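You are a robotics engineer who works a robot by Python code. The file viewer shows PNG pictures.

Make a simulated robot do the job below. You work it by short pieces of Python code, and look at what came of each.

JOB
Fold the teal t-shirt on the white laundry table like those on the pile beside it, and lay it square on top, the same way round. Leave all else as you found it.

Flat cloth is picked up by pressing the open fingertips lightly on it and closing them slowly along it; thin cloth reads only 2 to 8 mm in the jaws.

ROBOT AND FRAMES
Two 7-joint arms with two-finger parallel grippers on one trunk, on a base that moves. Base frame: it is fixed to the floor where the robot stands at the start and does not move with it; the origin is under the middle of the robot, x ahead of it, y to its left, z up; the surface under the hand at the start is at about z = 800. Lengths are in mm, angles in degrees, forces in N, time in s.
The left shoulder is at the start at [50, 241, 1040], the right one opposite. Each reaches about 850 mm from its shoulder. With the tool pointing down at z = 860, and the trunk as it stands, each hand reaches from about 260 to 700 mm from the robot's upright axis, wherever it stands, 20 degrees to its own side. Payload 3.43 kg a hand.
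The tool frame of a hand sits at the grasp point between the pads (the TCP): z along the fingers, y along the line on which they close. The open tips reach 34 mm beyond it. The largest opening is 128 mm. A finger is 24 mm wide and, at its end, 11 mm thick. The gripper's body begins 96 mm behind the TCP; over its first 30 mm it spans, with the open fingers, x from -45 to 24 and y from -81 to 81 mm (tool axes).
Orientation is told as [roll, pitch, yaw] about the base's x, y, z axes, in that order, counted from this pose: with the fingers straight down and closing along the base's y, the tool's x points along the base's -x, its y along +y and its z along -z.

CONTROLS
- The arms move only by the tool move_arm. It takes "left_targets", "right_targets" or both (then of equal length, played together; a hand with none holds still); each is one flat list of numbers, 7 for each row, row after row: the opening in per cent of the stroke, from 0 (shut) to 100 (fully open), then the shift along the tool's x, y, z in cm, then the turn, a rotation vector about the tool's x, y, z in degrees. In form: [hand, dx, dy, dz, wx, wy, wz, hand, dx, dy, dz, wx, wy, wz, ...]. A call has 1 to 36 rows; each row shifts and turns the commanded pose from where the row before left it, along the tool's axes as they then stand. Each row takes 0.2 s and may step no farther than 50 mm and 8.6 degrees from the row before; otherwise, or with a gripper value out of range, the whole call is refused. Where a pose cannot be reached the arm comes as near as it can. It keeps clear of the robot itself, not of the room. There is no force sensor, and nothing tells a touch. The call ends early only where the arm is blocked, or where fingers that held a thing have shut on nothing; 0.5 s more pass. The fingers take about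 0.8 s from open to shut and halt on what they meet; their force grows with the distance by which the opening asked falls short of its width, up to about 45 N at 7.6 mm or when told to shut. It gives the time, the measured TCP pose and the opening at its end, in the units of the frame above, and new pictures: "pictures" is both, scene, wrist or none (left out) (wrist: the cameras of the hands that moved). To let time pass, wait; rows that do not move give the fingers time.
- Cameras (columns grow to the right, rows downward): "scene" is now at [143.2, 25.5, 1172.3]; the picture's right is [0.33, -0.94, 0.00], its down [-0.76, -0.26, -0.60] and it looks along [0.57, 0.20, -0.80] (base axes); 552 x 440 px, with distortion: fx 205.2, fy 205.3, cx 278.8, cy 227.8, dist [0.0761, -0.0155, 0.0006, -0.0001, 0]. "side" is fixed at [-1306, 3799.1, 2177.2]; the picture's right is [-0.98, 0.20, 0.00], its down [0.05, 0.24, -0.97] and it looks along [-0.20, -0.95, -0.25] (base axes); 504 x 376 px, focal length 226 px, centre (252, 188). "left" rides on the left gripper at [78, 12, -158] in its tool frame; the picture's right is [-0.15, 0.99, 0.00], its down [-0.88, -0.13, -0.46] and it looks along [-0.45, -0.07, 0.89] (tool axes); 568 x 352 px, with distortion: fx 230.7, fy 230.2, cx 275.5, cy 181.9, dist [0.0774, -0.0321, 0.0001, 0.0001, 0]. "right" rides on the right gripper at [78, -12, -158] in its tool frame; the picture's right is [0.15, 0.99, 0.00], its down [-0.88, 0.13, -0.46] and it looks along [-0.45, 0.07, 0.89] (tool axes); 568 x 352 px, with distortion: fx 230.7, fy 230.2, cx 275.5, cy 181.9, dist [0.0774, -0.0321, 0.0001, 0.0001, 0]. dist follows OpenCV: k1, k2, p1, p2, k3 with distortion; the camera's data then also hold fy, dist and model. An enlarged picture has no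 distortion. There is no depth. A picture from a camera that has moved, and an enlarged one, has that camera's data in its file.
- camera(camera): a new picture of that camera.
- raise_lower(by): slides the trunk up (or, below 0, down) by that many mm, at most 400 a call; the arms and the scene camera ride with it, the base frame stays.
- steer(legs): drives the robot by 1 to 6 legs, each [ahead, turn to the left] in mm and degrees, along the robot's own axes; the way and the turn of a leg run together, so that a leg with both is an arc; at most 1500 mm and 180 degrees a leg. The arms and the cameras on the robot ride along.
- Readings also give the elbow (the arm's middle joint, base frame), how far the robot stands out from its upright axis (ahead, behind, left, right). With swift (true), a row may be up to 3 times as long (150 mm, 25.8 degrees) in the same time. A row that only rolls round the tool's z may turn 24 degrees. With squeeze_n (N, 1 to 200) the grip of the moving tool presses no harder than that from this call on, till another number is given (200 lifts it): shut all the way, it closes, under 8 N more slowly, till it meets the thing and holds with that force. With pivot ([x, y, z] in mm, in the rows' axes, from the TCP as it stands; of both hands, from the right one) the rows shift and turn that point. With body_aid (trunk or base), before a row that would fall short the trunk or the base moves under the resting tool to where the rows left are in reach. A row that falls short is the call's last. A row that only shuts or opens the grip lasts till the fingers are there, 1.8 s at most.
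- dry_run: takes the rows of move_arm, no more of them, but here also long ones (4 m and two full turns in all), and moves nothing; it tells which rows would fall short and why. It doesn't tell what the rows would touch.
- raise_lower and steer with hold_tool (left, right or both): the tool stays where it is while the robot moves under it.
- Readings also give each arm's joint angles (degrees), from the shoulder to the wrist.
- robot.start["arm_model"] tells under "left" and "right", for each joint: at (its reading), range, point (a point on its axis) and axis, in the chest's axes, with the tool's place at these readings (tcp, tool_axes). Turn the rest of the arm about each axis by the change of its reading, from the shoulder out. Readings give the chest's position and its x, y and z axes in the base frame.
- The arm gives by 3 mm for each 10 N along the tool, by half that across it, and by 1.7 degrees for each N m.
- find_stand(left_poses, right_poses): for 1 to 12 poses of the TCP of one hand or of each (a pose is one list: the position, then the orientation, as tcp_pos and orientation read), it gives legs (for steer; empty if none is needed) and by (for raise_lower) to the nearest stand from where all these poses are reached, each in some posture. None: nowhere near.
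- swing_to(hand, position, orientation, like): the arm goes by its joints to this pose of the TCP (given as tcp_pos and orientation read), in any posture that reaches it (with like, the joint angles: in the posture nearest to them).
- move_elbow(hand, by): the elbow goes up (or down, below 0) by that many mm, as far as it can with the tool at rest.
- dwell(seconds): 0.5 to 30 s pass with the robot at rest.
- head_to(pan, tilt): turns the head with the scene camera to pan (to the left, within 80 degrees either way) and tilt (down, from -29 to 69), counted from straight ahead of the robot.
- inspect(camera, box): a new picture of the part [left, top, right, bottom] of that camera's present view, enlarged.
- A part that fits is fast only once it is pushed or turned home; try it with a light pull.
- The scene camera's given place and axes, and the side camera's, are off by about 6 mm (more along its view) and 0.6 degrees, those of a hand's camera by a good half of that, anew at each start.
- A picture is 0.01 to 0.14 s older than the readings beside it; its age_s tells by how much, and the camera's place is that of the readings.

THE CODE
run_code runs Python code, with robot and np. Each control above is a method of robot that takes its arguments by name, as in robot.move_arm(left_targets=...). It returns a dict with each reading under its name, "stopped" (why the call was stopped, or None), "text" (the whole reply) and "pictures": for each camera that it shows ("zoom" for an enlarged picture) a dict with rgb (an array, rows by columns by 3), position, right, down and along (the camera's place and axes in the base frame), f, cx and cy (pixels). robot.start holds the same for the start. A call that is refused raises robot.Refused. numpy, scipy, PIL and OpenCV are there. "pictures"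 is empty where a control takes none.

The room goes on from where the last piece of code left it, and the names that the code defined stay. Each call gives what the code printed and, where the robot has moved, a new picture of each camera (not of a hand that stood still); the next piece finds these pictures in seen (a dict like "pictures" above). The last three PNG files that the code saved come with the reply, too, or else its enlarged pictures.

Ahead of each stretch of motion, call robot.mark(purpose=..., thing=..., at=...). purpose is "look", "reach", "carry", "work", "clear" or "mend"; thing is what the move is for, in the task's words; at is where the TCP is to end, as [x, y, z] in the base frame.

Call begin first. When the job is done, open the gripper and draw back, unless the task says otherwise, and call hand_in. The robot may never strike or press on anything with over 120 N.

Request:
begin()

```text
The code runs in /workdir/runs/start0.
time: 0.0
left_tcp_pos: [437.7, 313.8, 1040.7]
left_orientation: [0.0, 0.0, 0.1]
left_opening: 128.2
left_joint angles: [146.2, 47.9, -126.5, 90.0, -55.6, 99.4, -146.9]
left_elbow: [182.0, 461.0, 1216.0]
right_tcp_pos: [429.8, -97.2, 945.0]
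right_orientation: [0.1, 0.0, -0.1]
right_opening: 128.2
right_joint angles: [110.4, 28.6, -90.1, 98.2, -70.8, 96.7, -109.1]
right_elbow: [314.0, -372.0, 1139.0]
trunk travel left (down, up): [-212.0, 190.0]
robot x, y, heading: [2.7, 1.2, 0.3]
stands out: [480.0, 280.0, 530.0, 430.0]
chest position: [-0.0, 0.0, 1040.3]
chest axes: [[1.0, 0.0, 0.0], [0.0, 1.0, 0.0], [0.0, 0.0, 1.0]]
head pan, tilt: [19.2, 53.1]
at 0 s; pictures: scene, right, left, side
```

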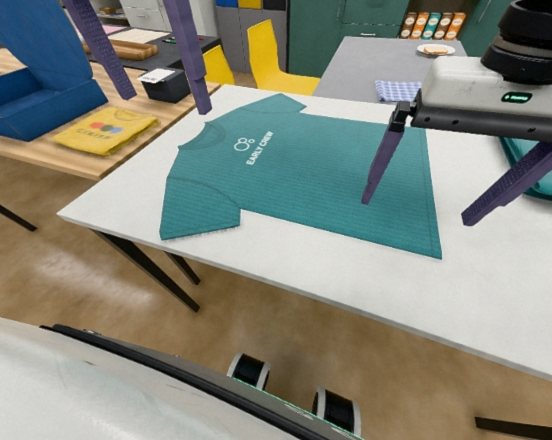

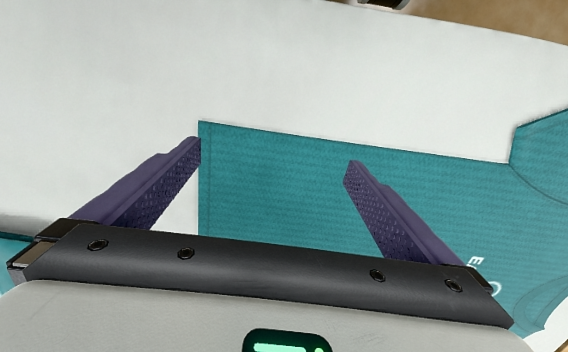

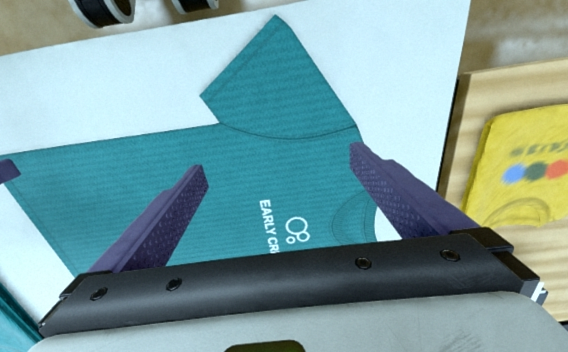

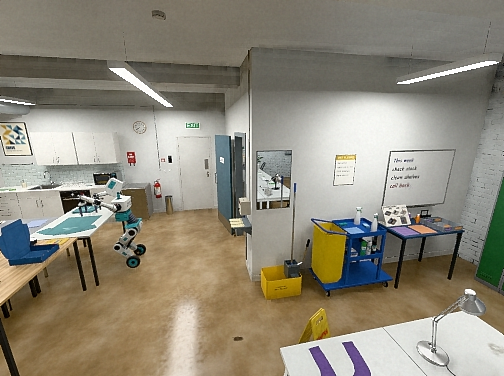

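```python
print(robot.start.keys())
import json
print(robot.start['arm_model'])
for k,v in robot.start['pictures'].items():
    print(k,{a:b for a,b in v.items() if a!='rgb'})
from PIL import Image
def save(p,name,s=1):
    im=Image.fromarray(np.asarray(p['rgb']).astype(np.uint8))
    if s!=1: im=im.resize((int(im.width*s),int(im.height*s)),Image.LANCZOS)
    im.save(name)
z1=robot.inspect(camera='scene',box=[0,60,200,200])
z2=robot.inspect(camera='side',box=[0,160,160,290])
z3=robot.inspect(camera='scene',box=[130,60,480,300])
for z in (z1,z2,z3):
    print({a:(b if a!='rgb' else b.shape) for a,b in z['pictures']['zoom'].items()})
```

```text
dict_keys(['stopped', 'text', 'time', 'left_tcp_pos', 'left_orientation', 'left_opening', 'left_joint angles', 'left_elbow', 'right_tcp_pos', 'right_orientation', 'right_opening', 'right_joint angles', 'right_elbow', 'trunk travel left (down, up)', 'robot x, y, heading', 'stands out', 'chest position', 'chest axes', 'head pan, tilt', 'pictures', 'arm_model'])
{'left': {'at': [146.17, 47.94, -126.51, 89.98, -55.64, 99.43, -146.86], 'range': [[-66.0, 170.0], [-23.0, 147.0], [-147.0, 147.0], [2.0, 144.0], [-164.0, 164.0], [-115.0, 115.0], [-172.0, 172.0]], 'point': [[50.0, 176.7, 0.0], [50.0, 241.1, 0.0], [84.7, 310.2, 51.7], [182.1, 460.6, 175.8], [268.9, 423.7, 202.7], [437.6, 314.0, 236.3], [437.6, 313.9, 181.3]], 'axis': [[0.0, -1.0, 0.0], [-0.8307, 0.0, 0.5568], [-0.3729, -0.7425, -0.5564], [0.4218, 0.3985, -0.8144], [-0.8266, 0.5382, -0.1647], [0.5457, 0.838, -0.0004], [-0.0005, 0.0008, 1.0]], 'slides': [False, False, False, False, False, False, False], 'tcp': [437.7, 313.8, 0.3], 'tool_axes': [[-1.0, -0.0013, -0.0005], [-0.0013, 1.0, -0.0008], [0.0005, -0.0008, -1.0]]}, 'right': {'at': [110.42, 28.61, -90.1, 98.24, -70.77, 96.73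, -109.1], 'range': [[-66.0, 170.0], [-23.0, 147.0], [-147.0, 147.0], [2.0, 144.0], [-164.0, 164.0], [-115.0, 115.0], [-172.0, 172.0]], 'point': [[50.0, -176.8, 0.0], [50.0, -241.2, 0.0], [126.5, -285.7, 28.5], [314.0, -372.0, 98.3], [363.0, -289.0, 116.3], [429.6, -97.8, 140.7], [429.7, -97.6, 85.7]], 'axis': [[0.0, -1.0, 0.0], [0.3489, 0.0, -0.9372], [0.8227, -0.4789, 0.3063], [-0.3481, 0.0015, 0.9375], [0.3268, 0.9375, 0.1198], [-0.9443, 0.3291, 0.0002], [0.0007, 0.0025, -1.0]], 'slides': [False, False, False, False, False, False, False], 'tcp': [429.8, -97.2, -95.3], 'tool_axes': [[-1.0, 0.002, -0.0007], [0.002, 1.0, 0.0025], [0.0007, 0.0025, -1.0]]}}
scene {'position': array([ 143.2,   25.5, 1172.3]), 'right': array([ 0.329 , -0.9443,  0.    ]), 'down': array([-0.7555, -0.2633, -0.5999]), 'along': array([ 0.5665,  0.1974, -0.8001]), 'f': 205.2, 'cx': 278.8, 'cy': 227.8, 'fy': 205.3, 'dist': array([ 0.0761, -0.0155,  0.0006, -0.0001,  0.    ]), 'model': 'radial', 'age_s': 0.047}
right {'position': array([ 351.7, -108.4, 1103.3]), 'right': array([-0.1433,  0.9897,  0.0034]), 'down': array([0.8808, 0.1258, 0.4567]), 'along': array([ 0.4515,  0.0684, -0.8896]), 'f': 230.7, 'cx': 275.5, 'cy': 181.9, 'fy': 230.2, 'dist': array([ 0.0774, -0.0321,  0.0001,  0.0001,  0.    ]), 'model': 'radial', 'age_s': 0.028}
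left {'position': array([ 360. ,  325.5, 1199.3]), 'right': array([1.462e-01, 9.892e-01, 3.000e-04]), 'down': array([ 0.8804, -0.1302,  0.4561]), 'along': array([ 0.4513, -0.0664, -0.8899]), 'f': 230.7, 'cx': 275.5, 'cy': 181.9, 'fy': 230.2, 'dist': array([ 0.0774, -0.0321,  0.0001,  0.0001,  0.    ]), 'model': 'radial', 'age_s': 0.042}
side {'position': array([-1306. ,  3799.1,  2177.2]), 'right': array([-0.979,  0.204,  0.   ]), 'down': array([ 0.0504,  0.2418, -0.969 ]), 'along': array([-0.1977, -0.9486, -0.247 ]), 'f': 226.3, 'cx': 252.0, 'cy': 188.0, 'age_s': 0.087}
{'position': array([ 143.2,   25.5, 1172.3]), 'right': array([ 0.329 , -0.9443,  0.    ]), 'down': array([-0.7555, -0.2633, -0.5999]), 'along': array([ 0.5665,  0.1974, -0.8001]), 'f': 621.2, 'cx': 779.8, 'cy': 503.1, 'age_s': 0.047, 'rgb': (443, 552, 3)}
{'position': array([-1306. ,  3799.1,  2177.2]), 'right': array([-0.979,  0.204,  0.   ]), 'down': array([ 0.0504,  0.2418, -0.969 ]), 'along': array([-0.1977, -0.9486, -0.247 ]), 'f': 654.6, 'cx': 728.9, 'cy': 81.0, 'age_s': 0.087, 'rgb': (376, 504, 3)}
{'position': array([ 143.2,   25.5, 1172.3]), 'right': array([ 0.329 , -0.9443,  0.    ]), 'down': array([-0.7555, -0.2633, -0.5999]), 'along': array([ 0.5665,  0.1974, -0.8001]), 'f': 339.0, 'cx': 237.1, 'cy': 295.6, 'age_s': 0.047, 'rgb': (443, 552, 3)}
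at 0 s; pictures: 002_zoom.png, 003_zoom.png, 004_zoom.png
```

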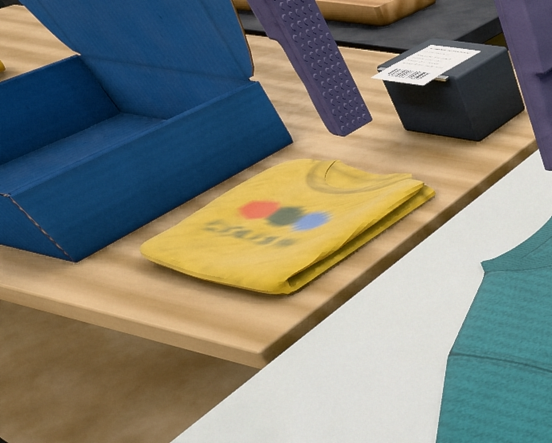

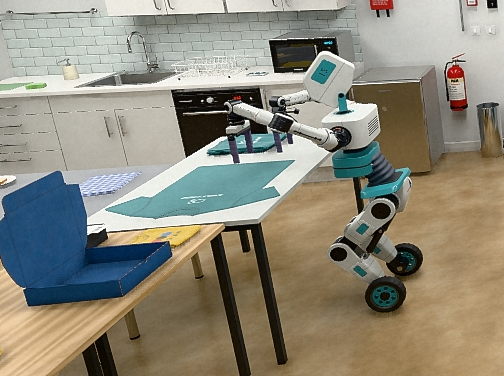

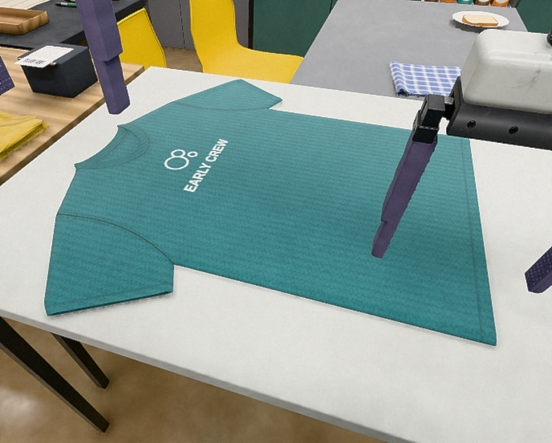

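```python
P0=robot.start['pictures']
z=robot.inspect(camera='side',box=[60,190,110,225]); save(z['pictures']['zoom'],'a.png',2)
robot.mark(purpose='look',thing='pile of folded shirts',at=[429.8,-97.2,945.0])
r=robot.head_to(pan=-35,tilt=45)
print(r['text'])
S1=r['pictures']['scene']
save(S1,'b.png',2)
```

```text
time: 1.6
left_tcp_pos: [437.7, 313.8, 1040.7]
left_orientation: [0.0, 0.0, 0.1]
left_opening: 128.2
left_joint angles: [146.2, 47.9, -126.5, 90.0, -55.6, 99.4, -146.9]
left_elbow: [182.0, 461.0, 1216.0]
right_tcp_pos: [429.8, -97.1, 945.0]
right_orientation: [0.1, 0.0, -0.1]
right_opening: 128.2
right_joint angles: [110.4, 28.6, -90.1, 98.2, -70.8, 96.7, -109.1]
right_elbow: [314.0, -372.0, 1139.0]
trunk travel left (down, up): [-212.0, 190.0]
robot x, y, heading: [2.7, 1.2, 0.3]
stands out: [480.0, 280.0, 530.0, 430.0]
chest position: [-0.0, 0.0, 1040.3]
chest axes: [[1.0, 0.0, 0.0], [0.0, 1.0, 0.0], [0.0, 0.0, 1.0]]
head pan, tilt: [-35.0, 45.1]
at 2 s; pictures: scene, side, a.png, b.png
```

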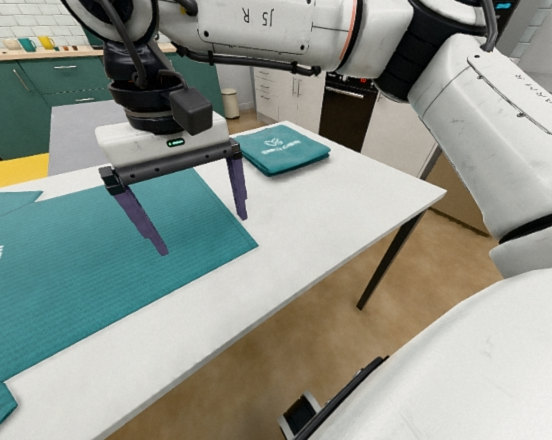

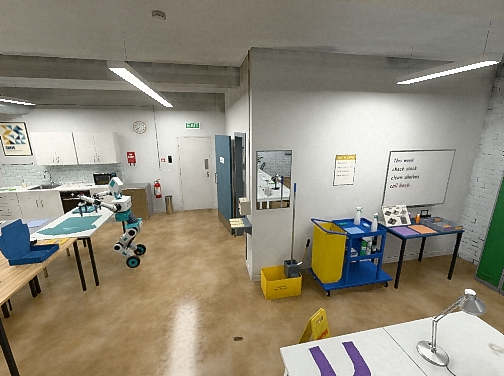

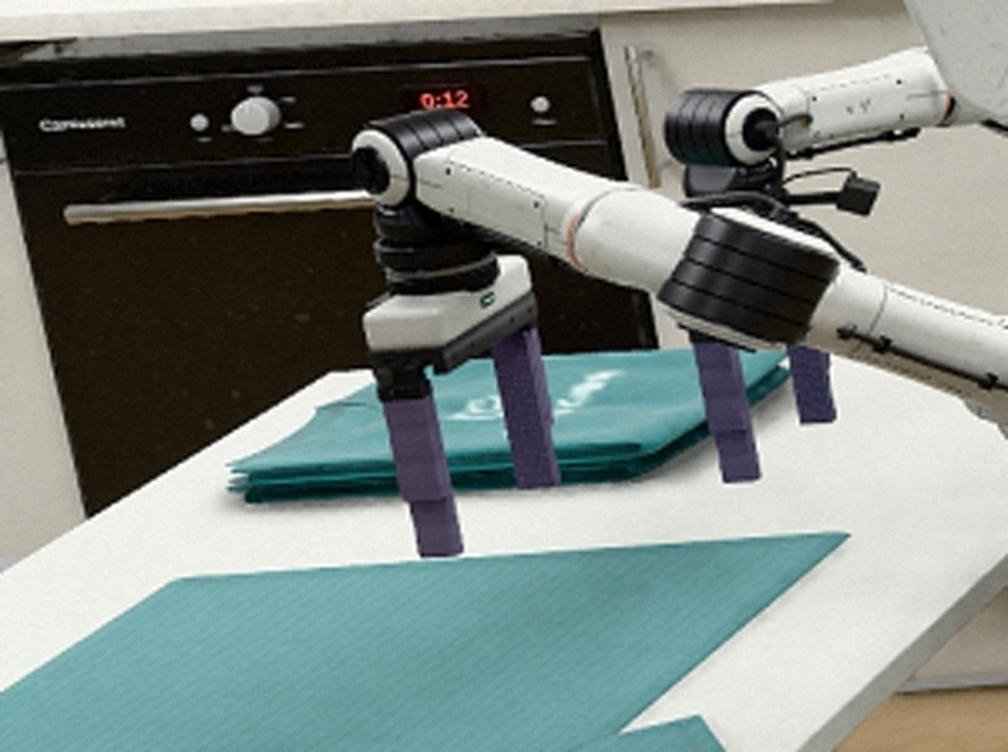

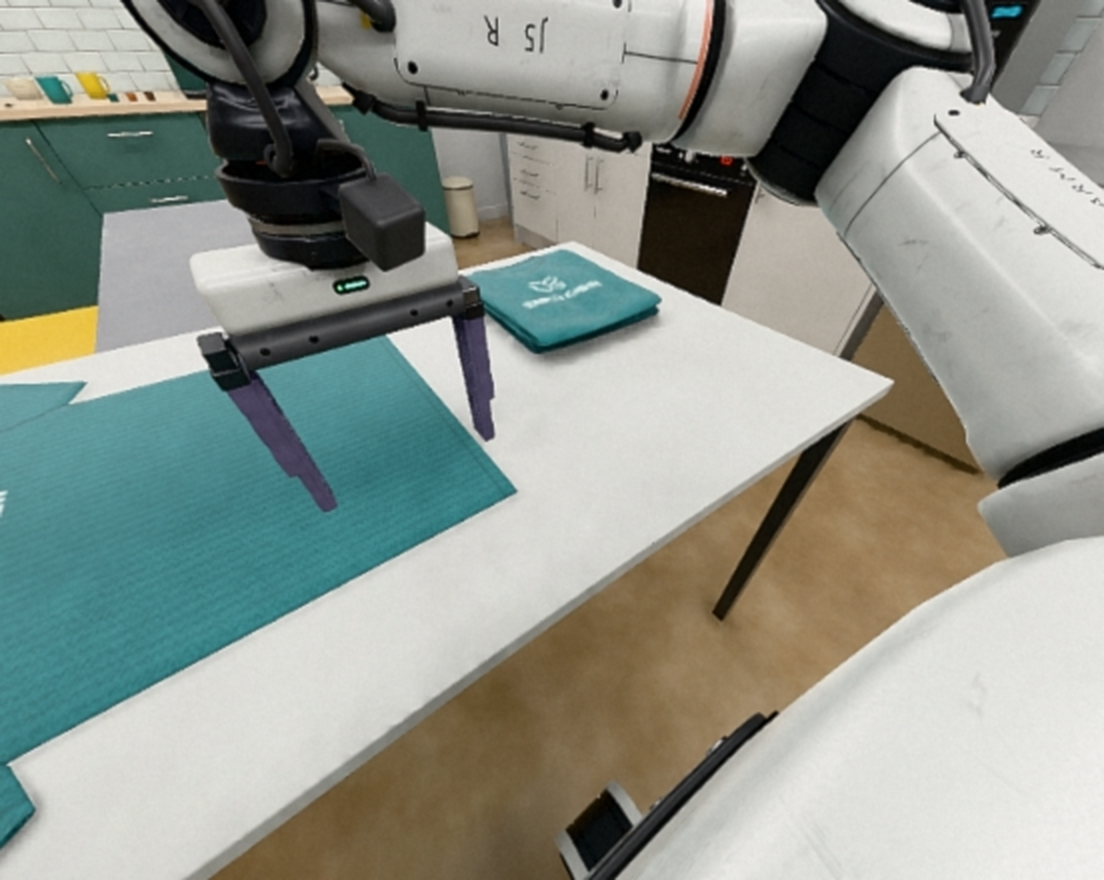

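```python
import cv2
def proj(p,X):
    X=np.asarray(X,float); d=X-p['position']
    x=d@p['right']; y=d@p['down']; z=d@p['along']
    z=np.where(z<1,1,z)
    x=x/z;y=y/z
    if 'dist' in p:
        k1,k2,p1,p2,k3=p['dist']; r2=x*x+y*y
        r2c=np.minimum(r2,3.2)
        f=1+k1*r2c+k2*r2c**2
        x,y=x*f+2*p1*x*y+p2*(r2+2*x*x), y*f+p1*(r2+2*y*y)+2*p2*x*y
    return np.stack([p['f']*x+p['cx'],p.get('fy',p['f'])*y+p['cy']],-1)
def ray(p,u,v):
    x=(u-p['cx'])/p['f']; y=(v-p['cy'])/p.get('fy',p['f'])
    if 'dist' in p:
        k1,k2,p1,p2,k3=p['dist']; x0,y0=x,y
        for i in range(30):
            r2=x*x+y*y; f=1+k1*r2+k2*r2*r2
            x,y=(x0-(2*p1*x*y+p2*(r2+2*x*x)))/f,(y0-(p1*(r2+2*y*y)+2*p2*x*y))/f
    d=p['along']+x*p['right']+y*p['down']
    return d/np.linalg.norm(d)
def hit(p,u,v,z=800):
    d=ray(p,u,v); t=(z-p['position'][2])/d[2]
    return p['position']+t*d
def tri(obs):
    A=np.zeros((3,3));b=np.zeros(3)
    for p,u,v in obs:
        d=ray(p,u,v);M=np.eye(3)-np.outer(d,d);A+=M;b+=M@p['position']
    X=np.linalg.solve(A,b)
    return X,[np.round(proj(p,X)-[u,v],1) for p,u,v in obs]
def ortho(p,name,xr=(200,1050),yr=(-850,650),z=800,s=0.8,grid=100):
    xs=np.arange(xr[1],xr[0],-1/s); ys=np.arange(yr[1],yr[0],-1/s)
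    Y,X=np.meshgrid(ys,xs)
    uv=proj(p,np.stack([X,Y,np.full_like(X,z)],-1)).astype(np.float32)
    im=cv2.remap(np.asarray(p['rgb']).astype(np.uint8),uv[...,0],uv[...,1],cv2.INTER_CUBIC)
    im=np.ascontiguousarray(im)
    if grid:
        ov=im.copy()
        for x in range(int(np.ceil(xr[0]/grid))*grid,xr[1]+1,grid):
            r=int(round((xr[1]-x)*s)); cv2.line(ov,(0,r),(im.shape[1],r),(255,0,0),1); cv2.putText(im,str(x),(2,r-2),0,0.4,(255,0,0),1);cv2.putText(ov,str(x),(2,r-2),0,0.4,(255,0,0),1)
        for y in range(int(np.ceil(yr[0]/grid))*grid,yr[1]+1,grid):
            c=int(round((yr[1]-y)*s)); cv2.line(ov,(c,0),(c,im.shape[0]),(255,0,0),1); cv2.putText(im,str(y),(c+2,12),0,0.4,(255,0,0),1);cv2.putText(ov,str(y),(c+2,12),0,0.4,(255,0,0),1)
        im=cv2.addWeighted(im,0.65,ov,0.35,0)
    if name: Image.fromarray(im).save(name)
    return im
ZP=robot.inspect(camera='scene',box=[225,105,340,195])['pictures']['zoom']; save(ZP,'a.png',2)
ortho(P0['scene'],'b.png'); ortho(S1,'c.png')
```

```text
at 2 s; pictures: a.png, b.png, c.png
```

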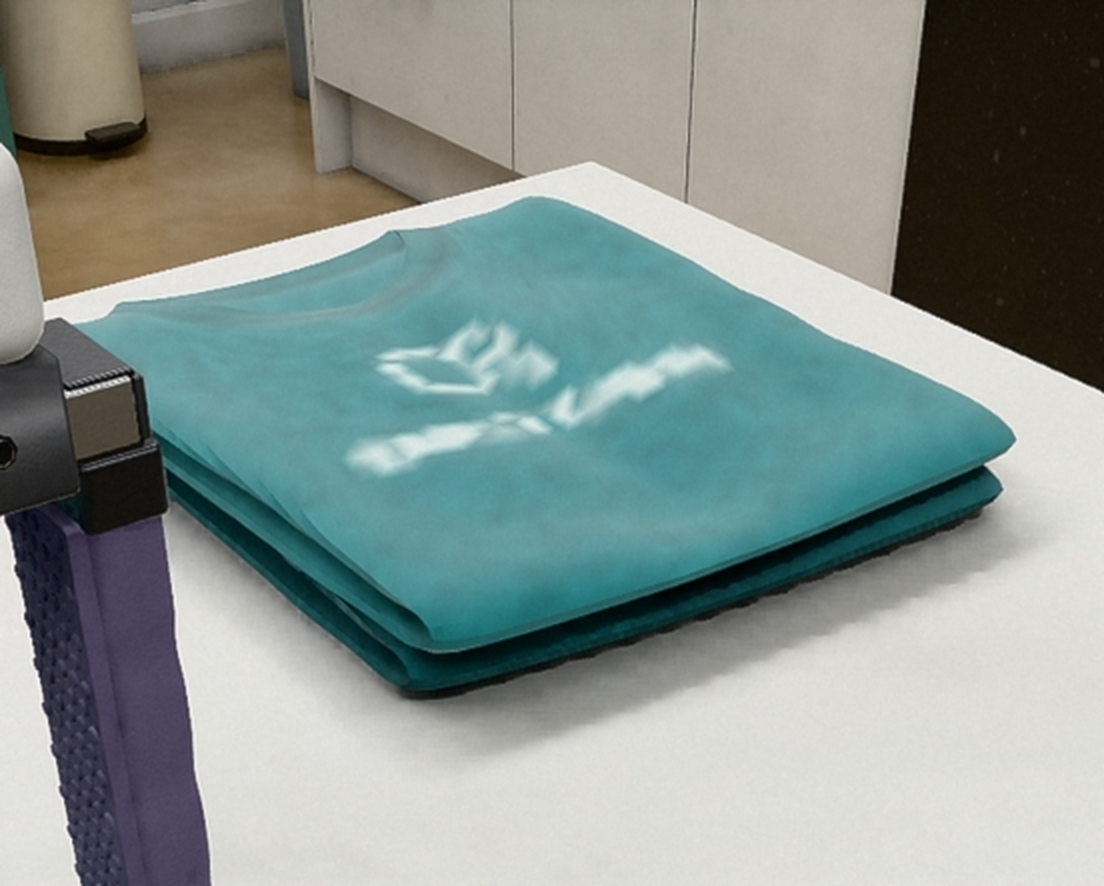

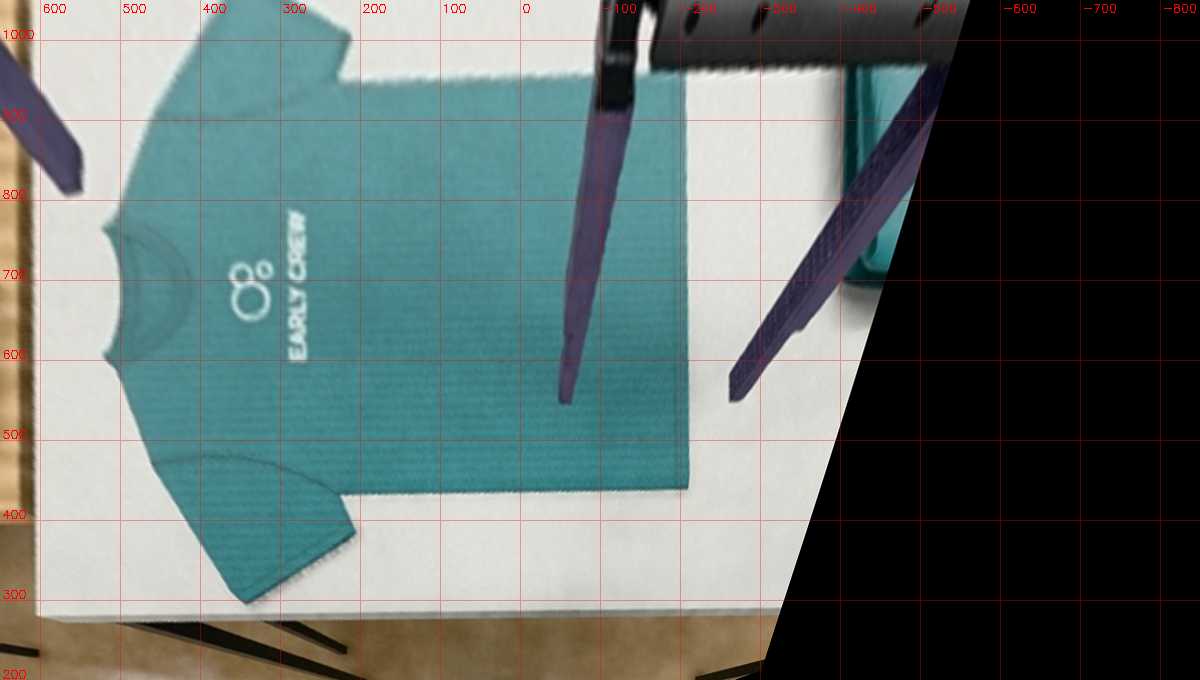

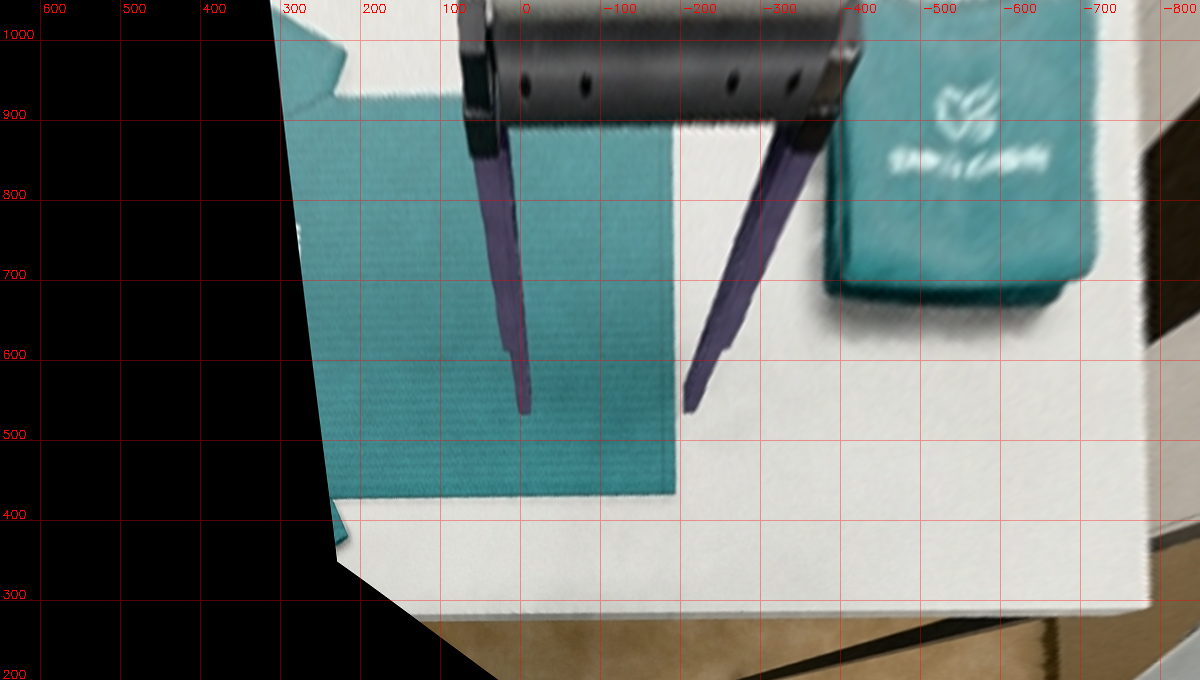

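```python
a=ortho(P0['scene'],None,xr=(200,1200),yr=(-850,650),s=0.7); b=ortho(S1,None,xr=(200,1200),yr=(-850,650),s=0.7)
Image.fromarray(np.vstack([a,b])).save('a.png')
a=ortho(P0['left'],None,xr=(200,1000),yr=(-450,650),s=0.8); b=ortho(P0['right'],None,xr=(200,1000),yr=(-450,650),s=0.8)
Image.fromarray(np.vstack([a,b])).save('b.png')
ims=[np.array(Image.fromarray(np.asarray(P0[k]['rgb']).astype(np.uint8)).resize((1136,704),Image.LANCZOS)) for k in('left','right')]
Image.fromarray(np.vstack(ims)).save('c.png')
```

```text
at 2 s; pictures: a.png, b.png, c.png
```

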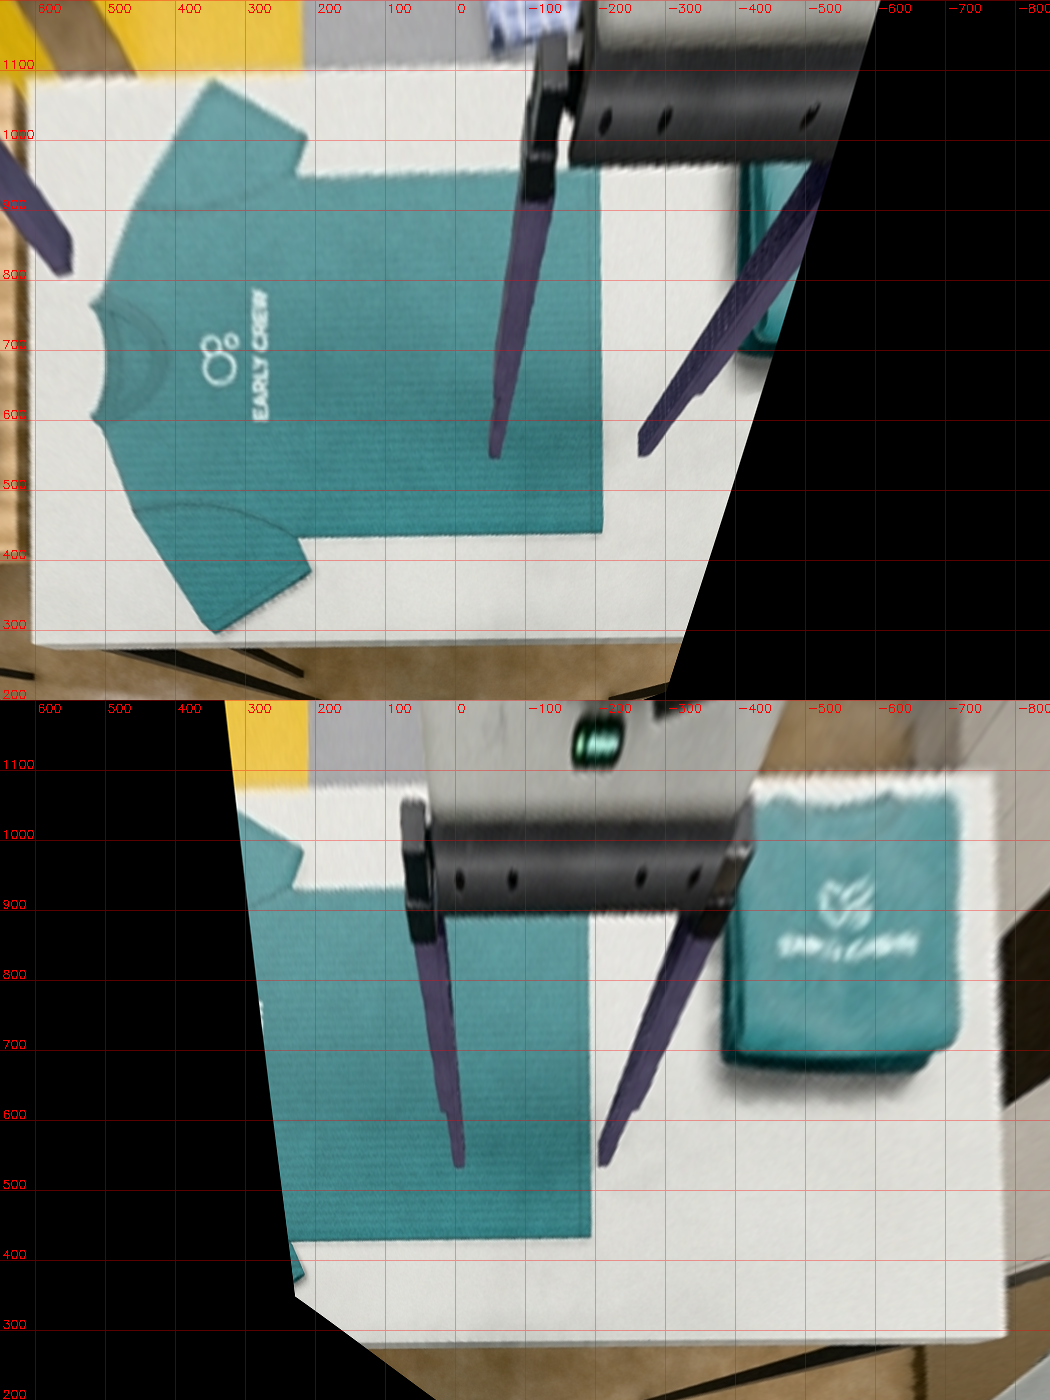

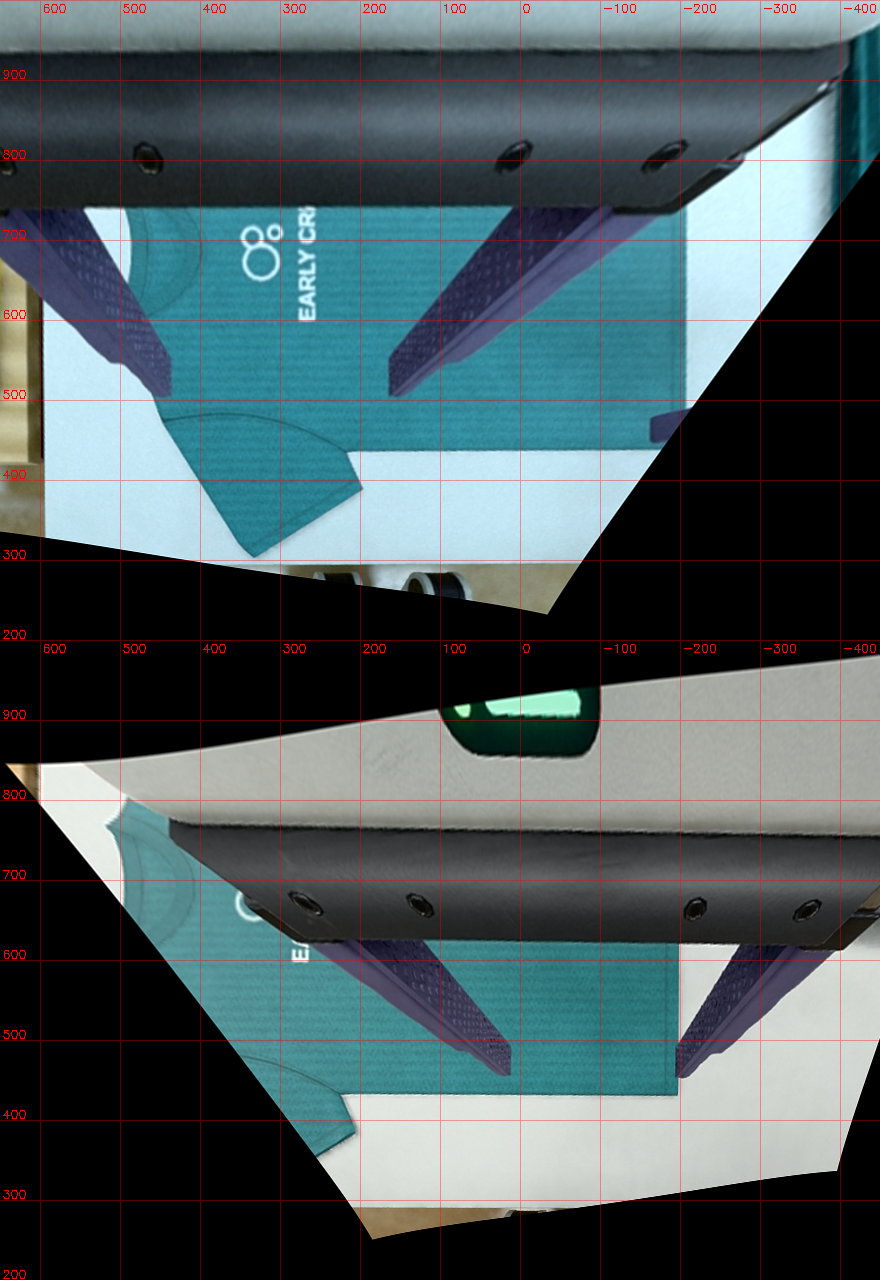

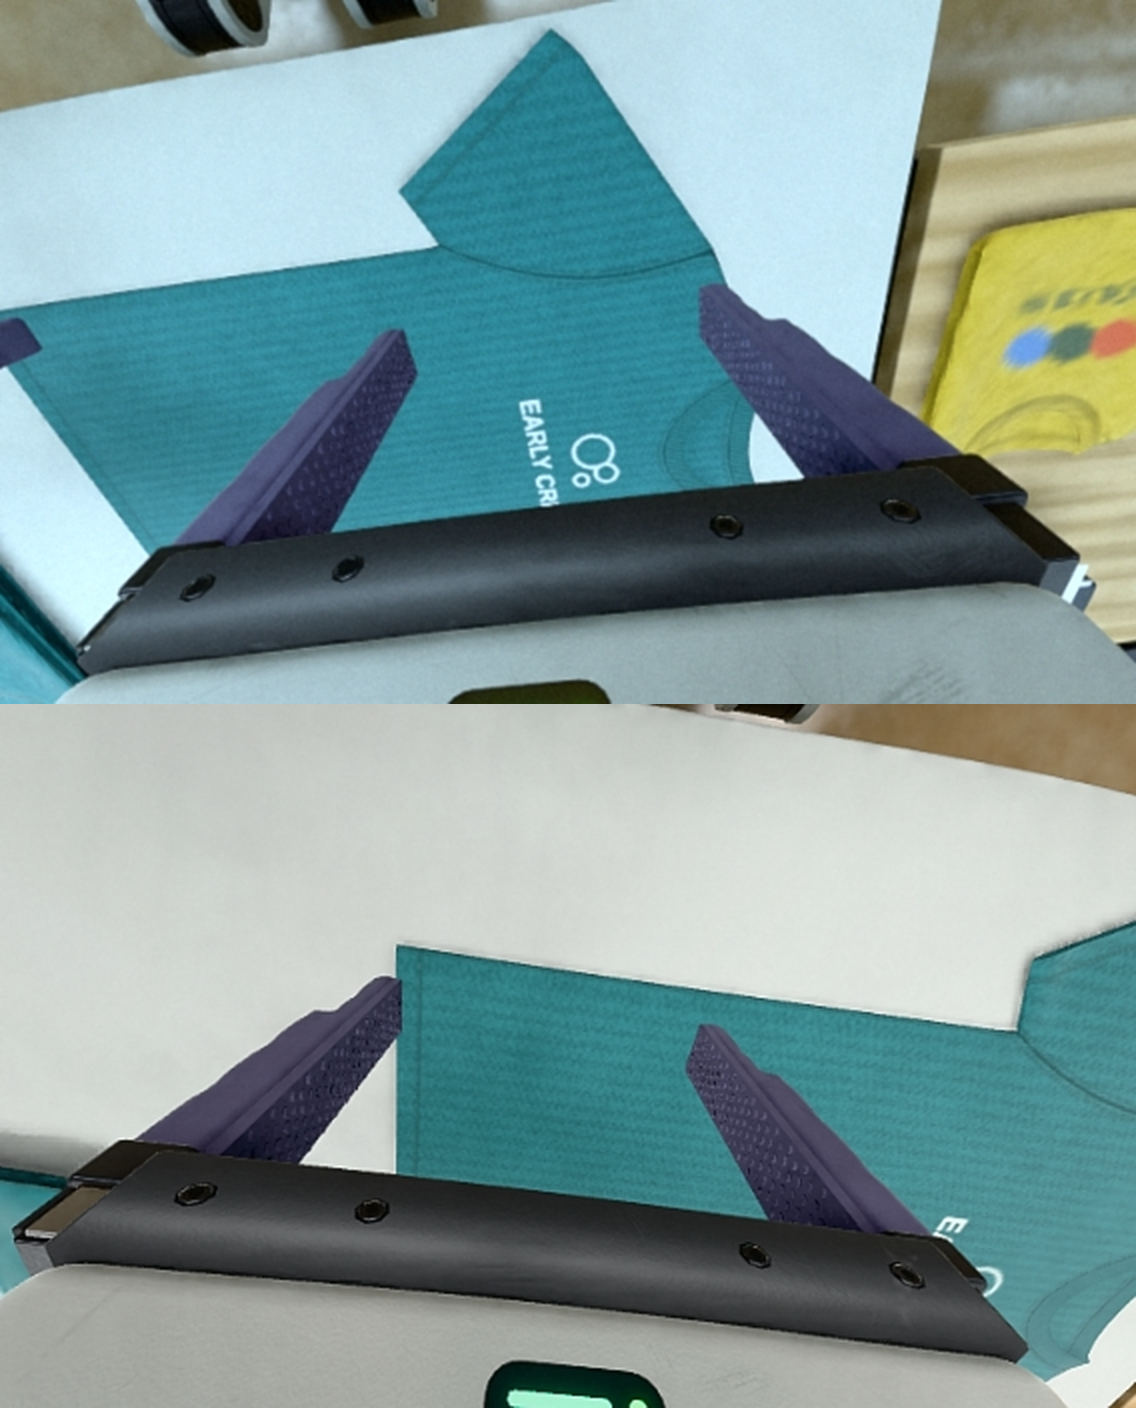

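```python
def zoom(cam,box,name=None,s=2):
    p=robot.inspect(camera=cam,box=box)['pictures']['zoom']
    if name: save(p,name,s)
    return p
def cat(ps,name,cols=2):
    ims=[np.asarray(p['rgb']).astype(np.uint8) if isinstance(p,dict) else p for p in ps]
    h=max(i.shape[0] for i in ims);w=max(i.shape[1] for i in ims)
    rows=(len(ims)+cols-1)//cols
    out=np.zeros((rows*h,cols*w,3),np.uint8)
    for k,i in enumerate(ims): out[(k//cols)*h:(k//cols)*h+i.shape[0],(k%cols)*w:(k%cols)*w+i.shape[1]]=i
    Image.fromarray(out).save(name)
A=[zoom('left',[180,0,330,130]),zoom('left',[310,170,410,250]),zoom('right',[470,90,568,180]),zoom('right',[490,280,568,352])]
cat(A,'a.png')
B=[zoom('scene',[220,215,280,270]),zoom('scene',[0,370,70,430]),zoom('side',[30,210,80,245]),zoom('side',[65,200,105,225])]
cat(B,'b.png')
zoom('side',[70,170,170,280],'c.png')
```

```text
at 2 s; pictures: a.png, b.png, c.png
```

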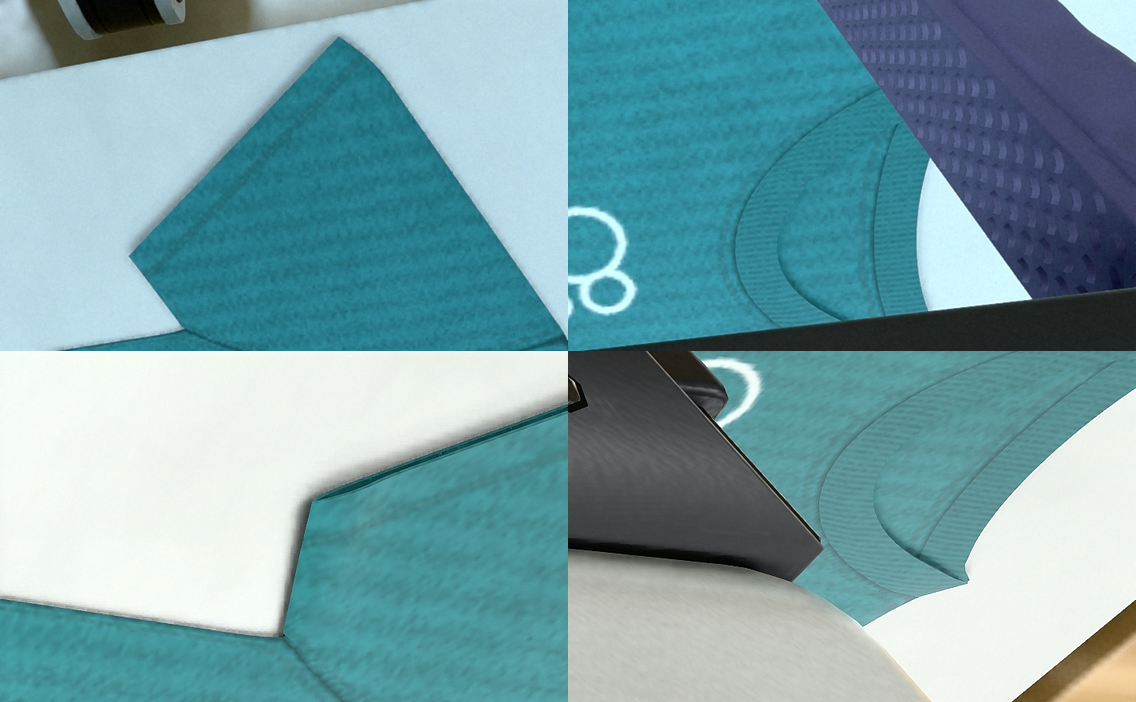

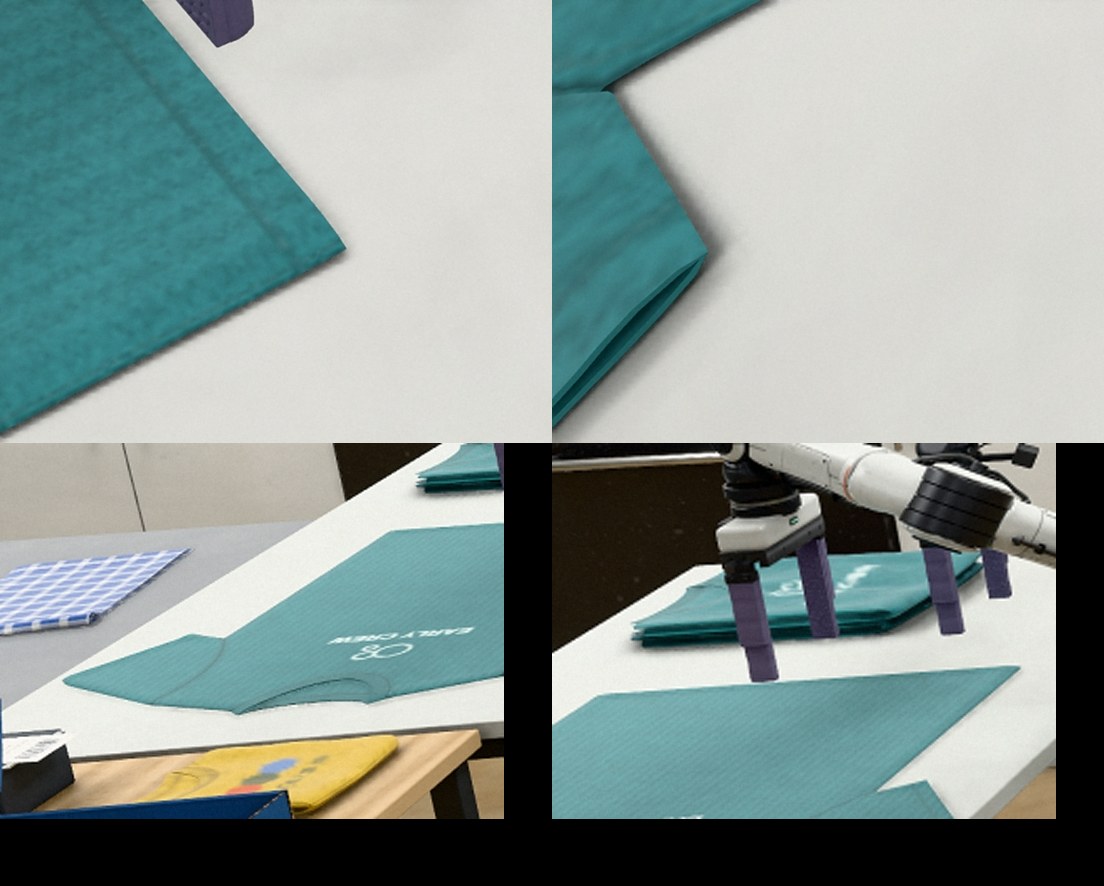

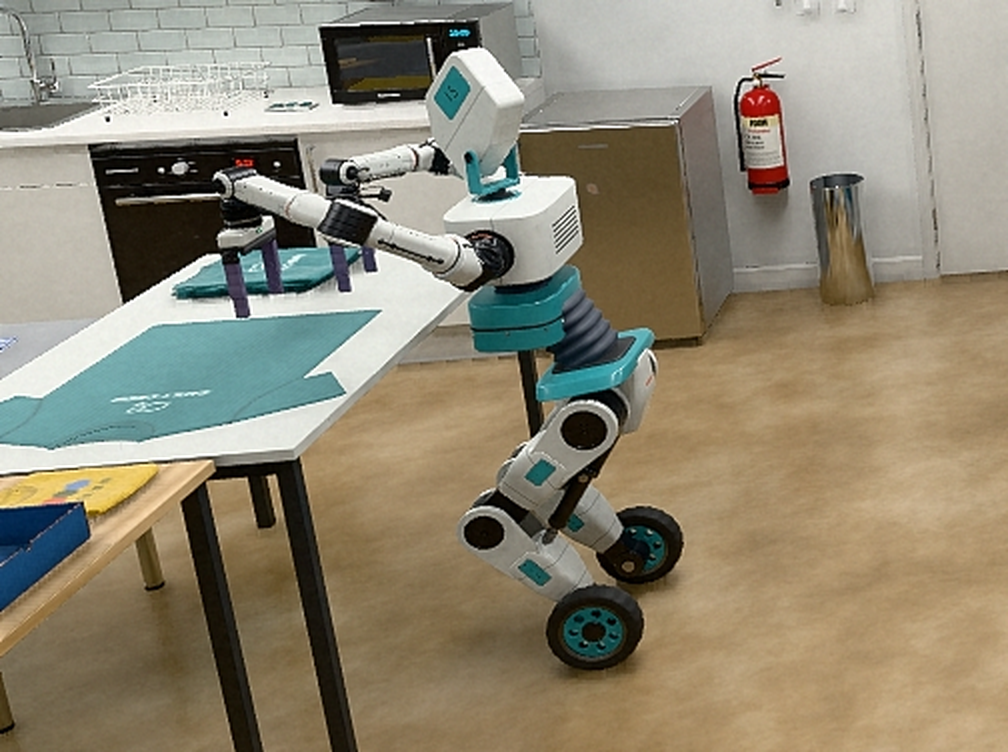

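```python
Z3=z3['pictures']['zoom']; save(Z3,'a.png',2)
ZS=zoom('side',[20,195,120,255],'b.png',2.4)
ZT=zoom('scene',[130,100,460,280],'c.png',2)
import shutil,os
print(shutil.which('gcc'),shutil.which('cc'),os.cpu_count())
try:
    import numba; print('numba')
except Exception as e: print(e)
print({a:b for a,b in S1.items() if a!='rgb'})
```

```text
None None 2
No module named 'numba'
{'position': array([ 139.9,  -49. , 1183.8]), 'right': array([-0.5739, -0.8189,  0.    ]), 'down': array([-0.5797,  0.4062, -0.7064]), 'along': array([ 0.5785, -0.4054, -0.7078]), 'f': 205.2, 'cx': 278.8, 'cy': 227.8, 'fy': 205.3, 'dist': array([ 0.0761, -0.0155,  0.0006, -0.0001,  0.    ]), 'model': 'radial', 'age_s': 0.049}
at 2 s; pictures: a.png, b.png, c.png
```

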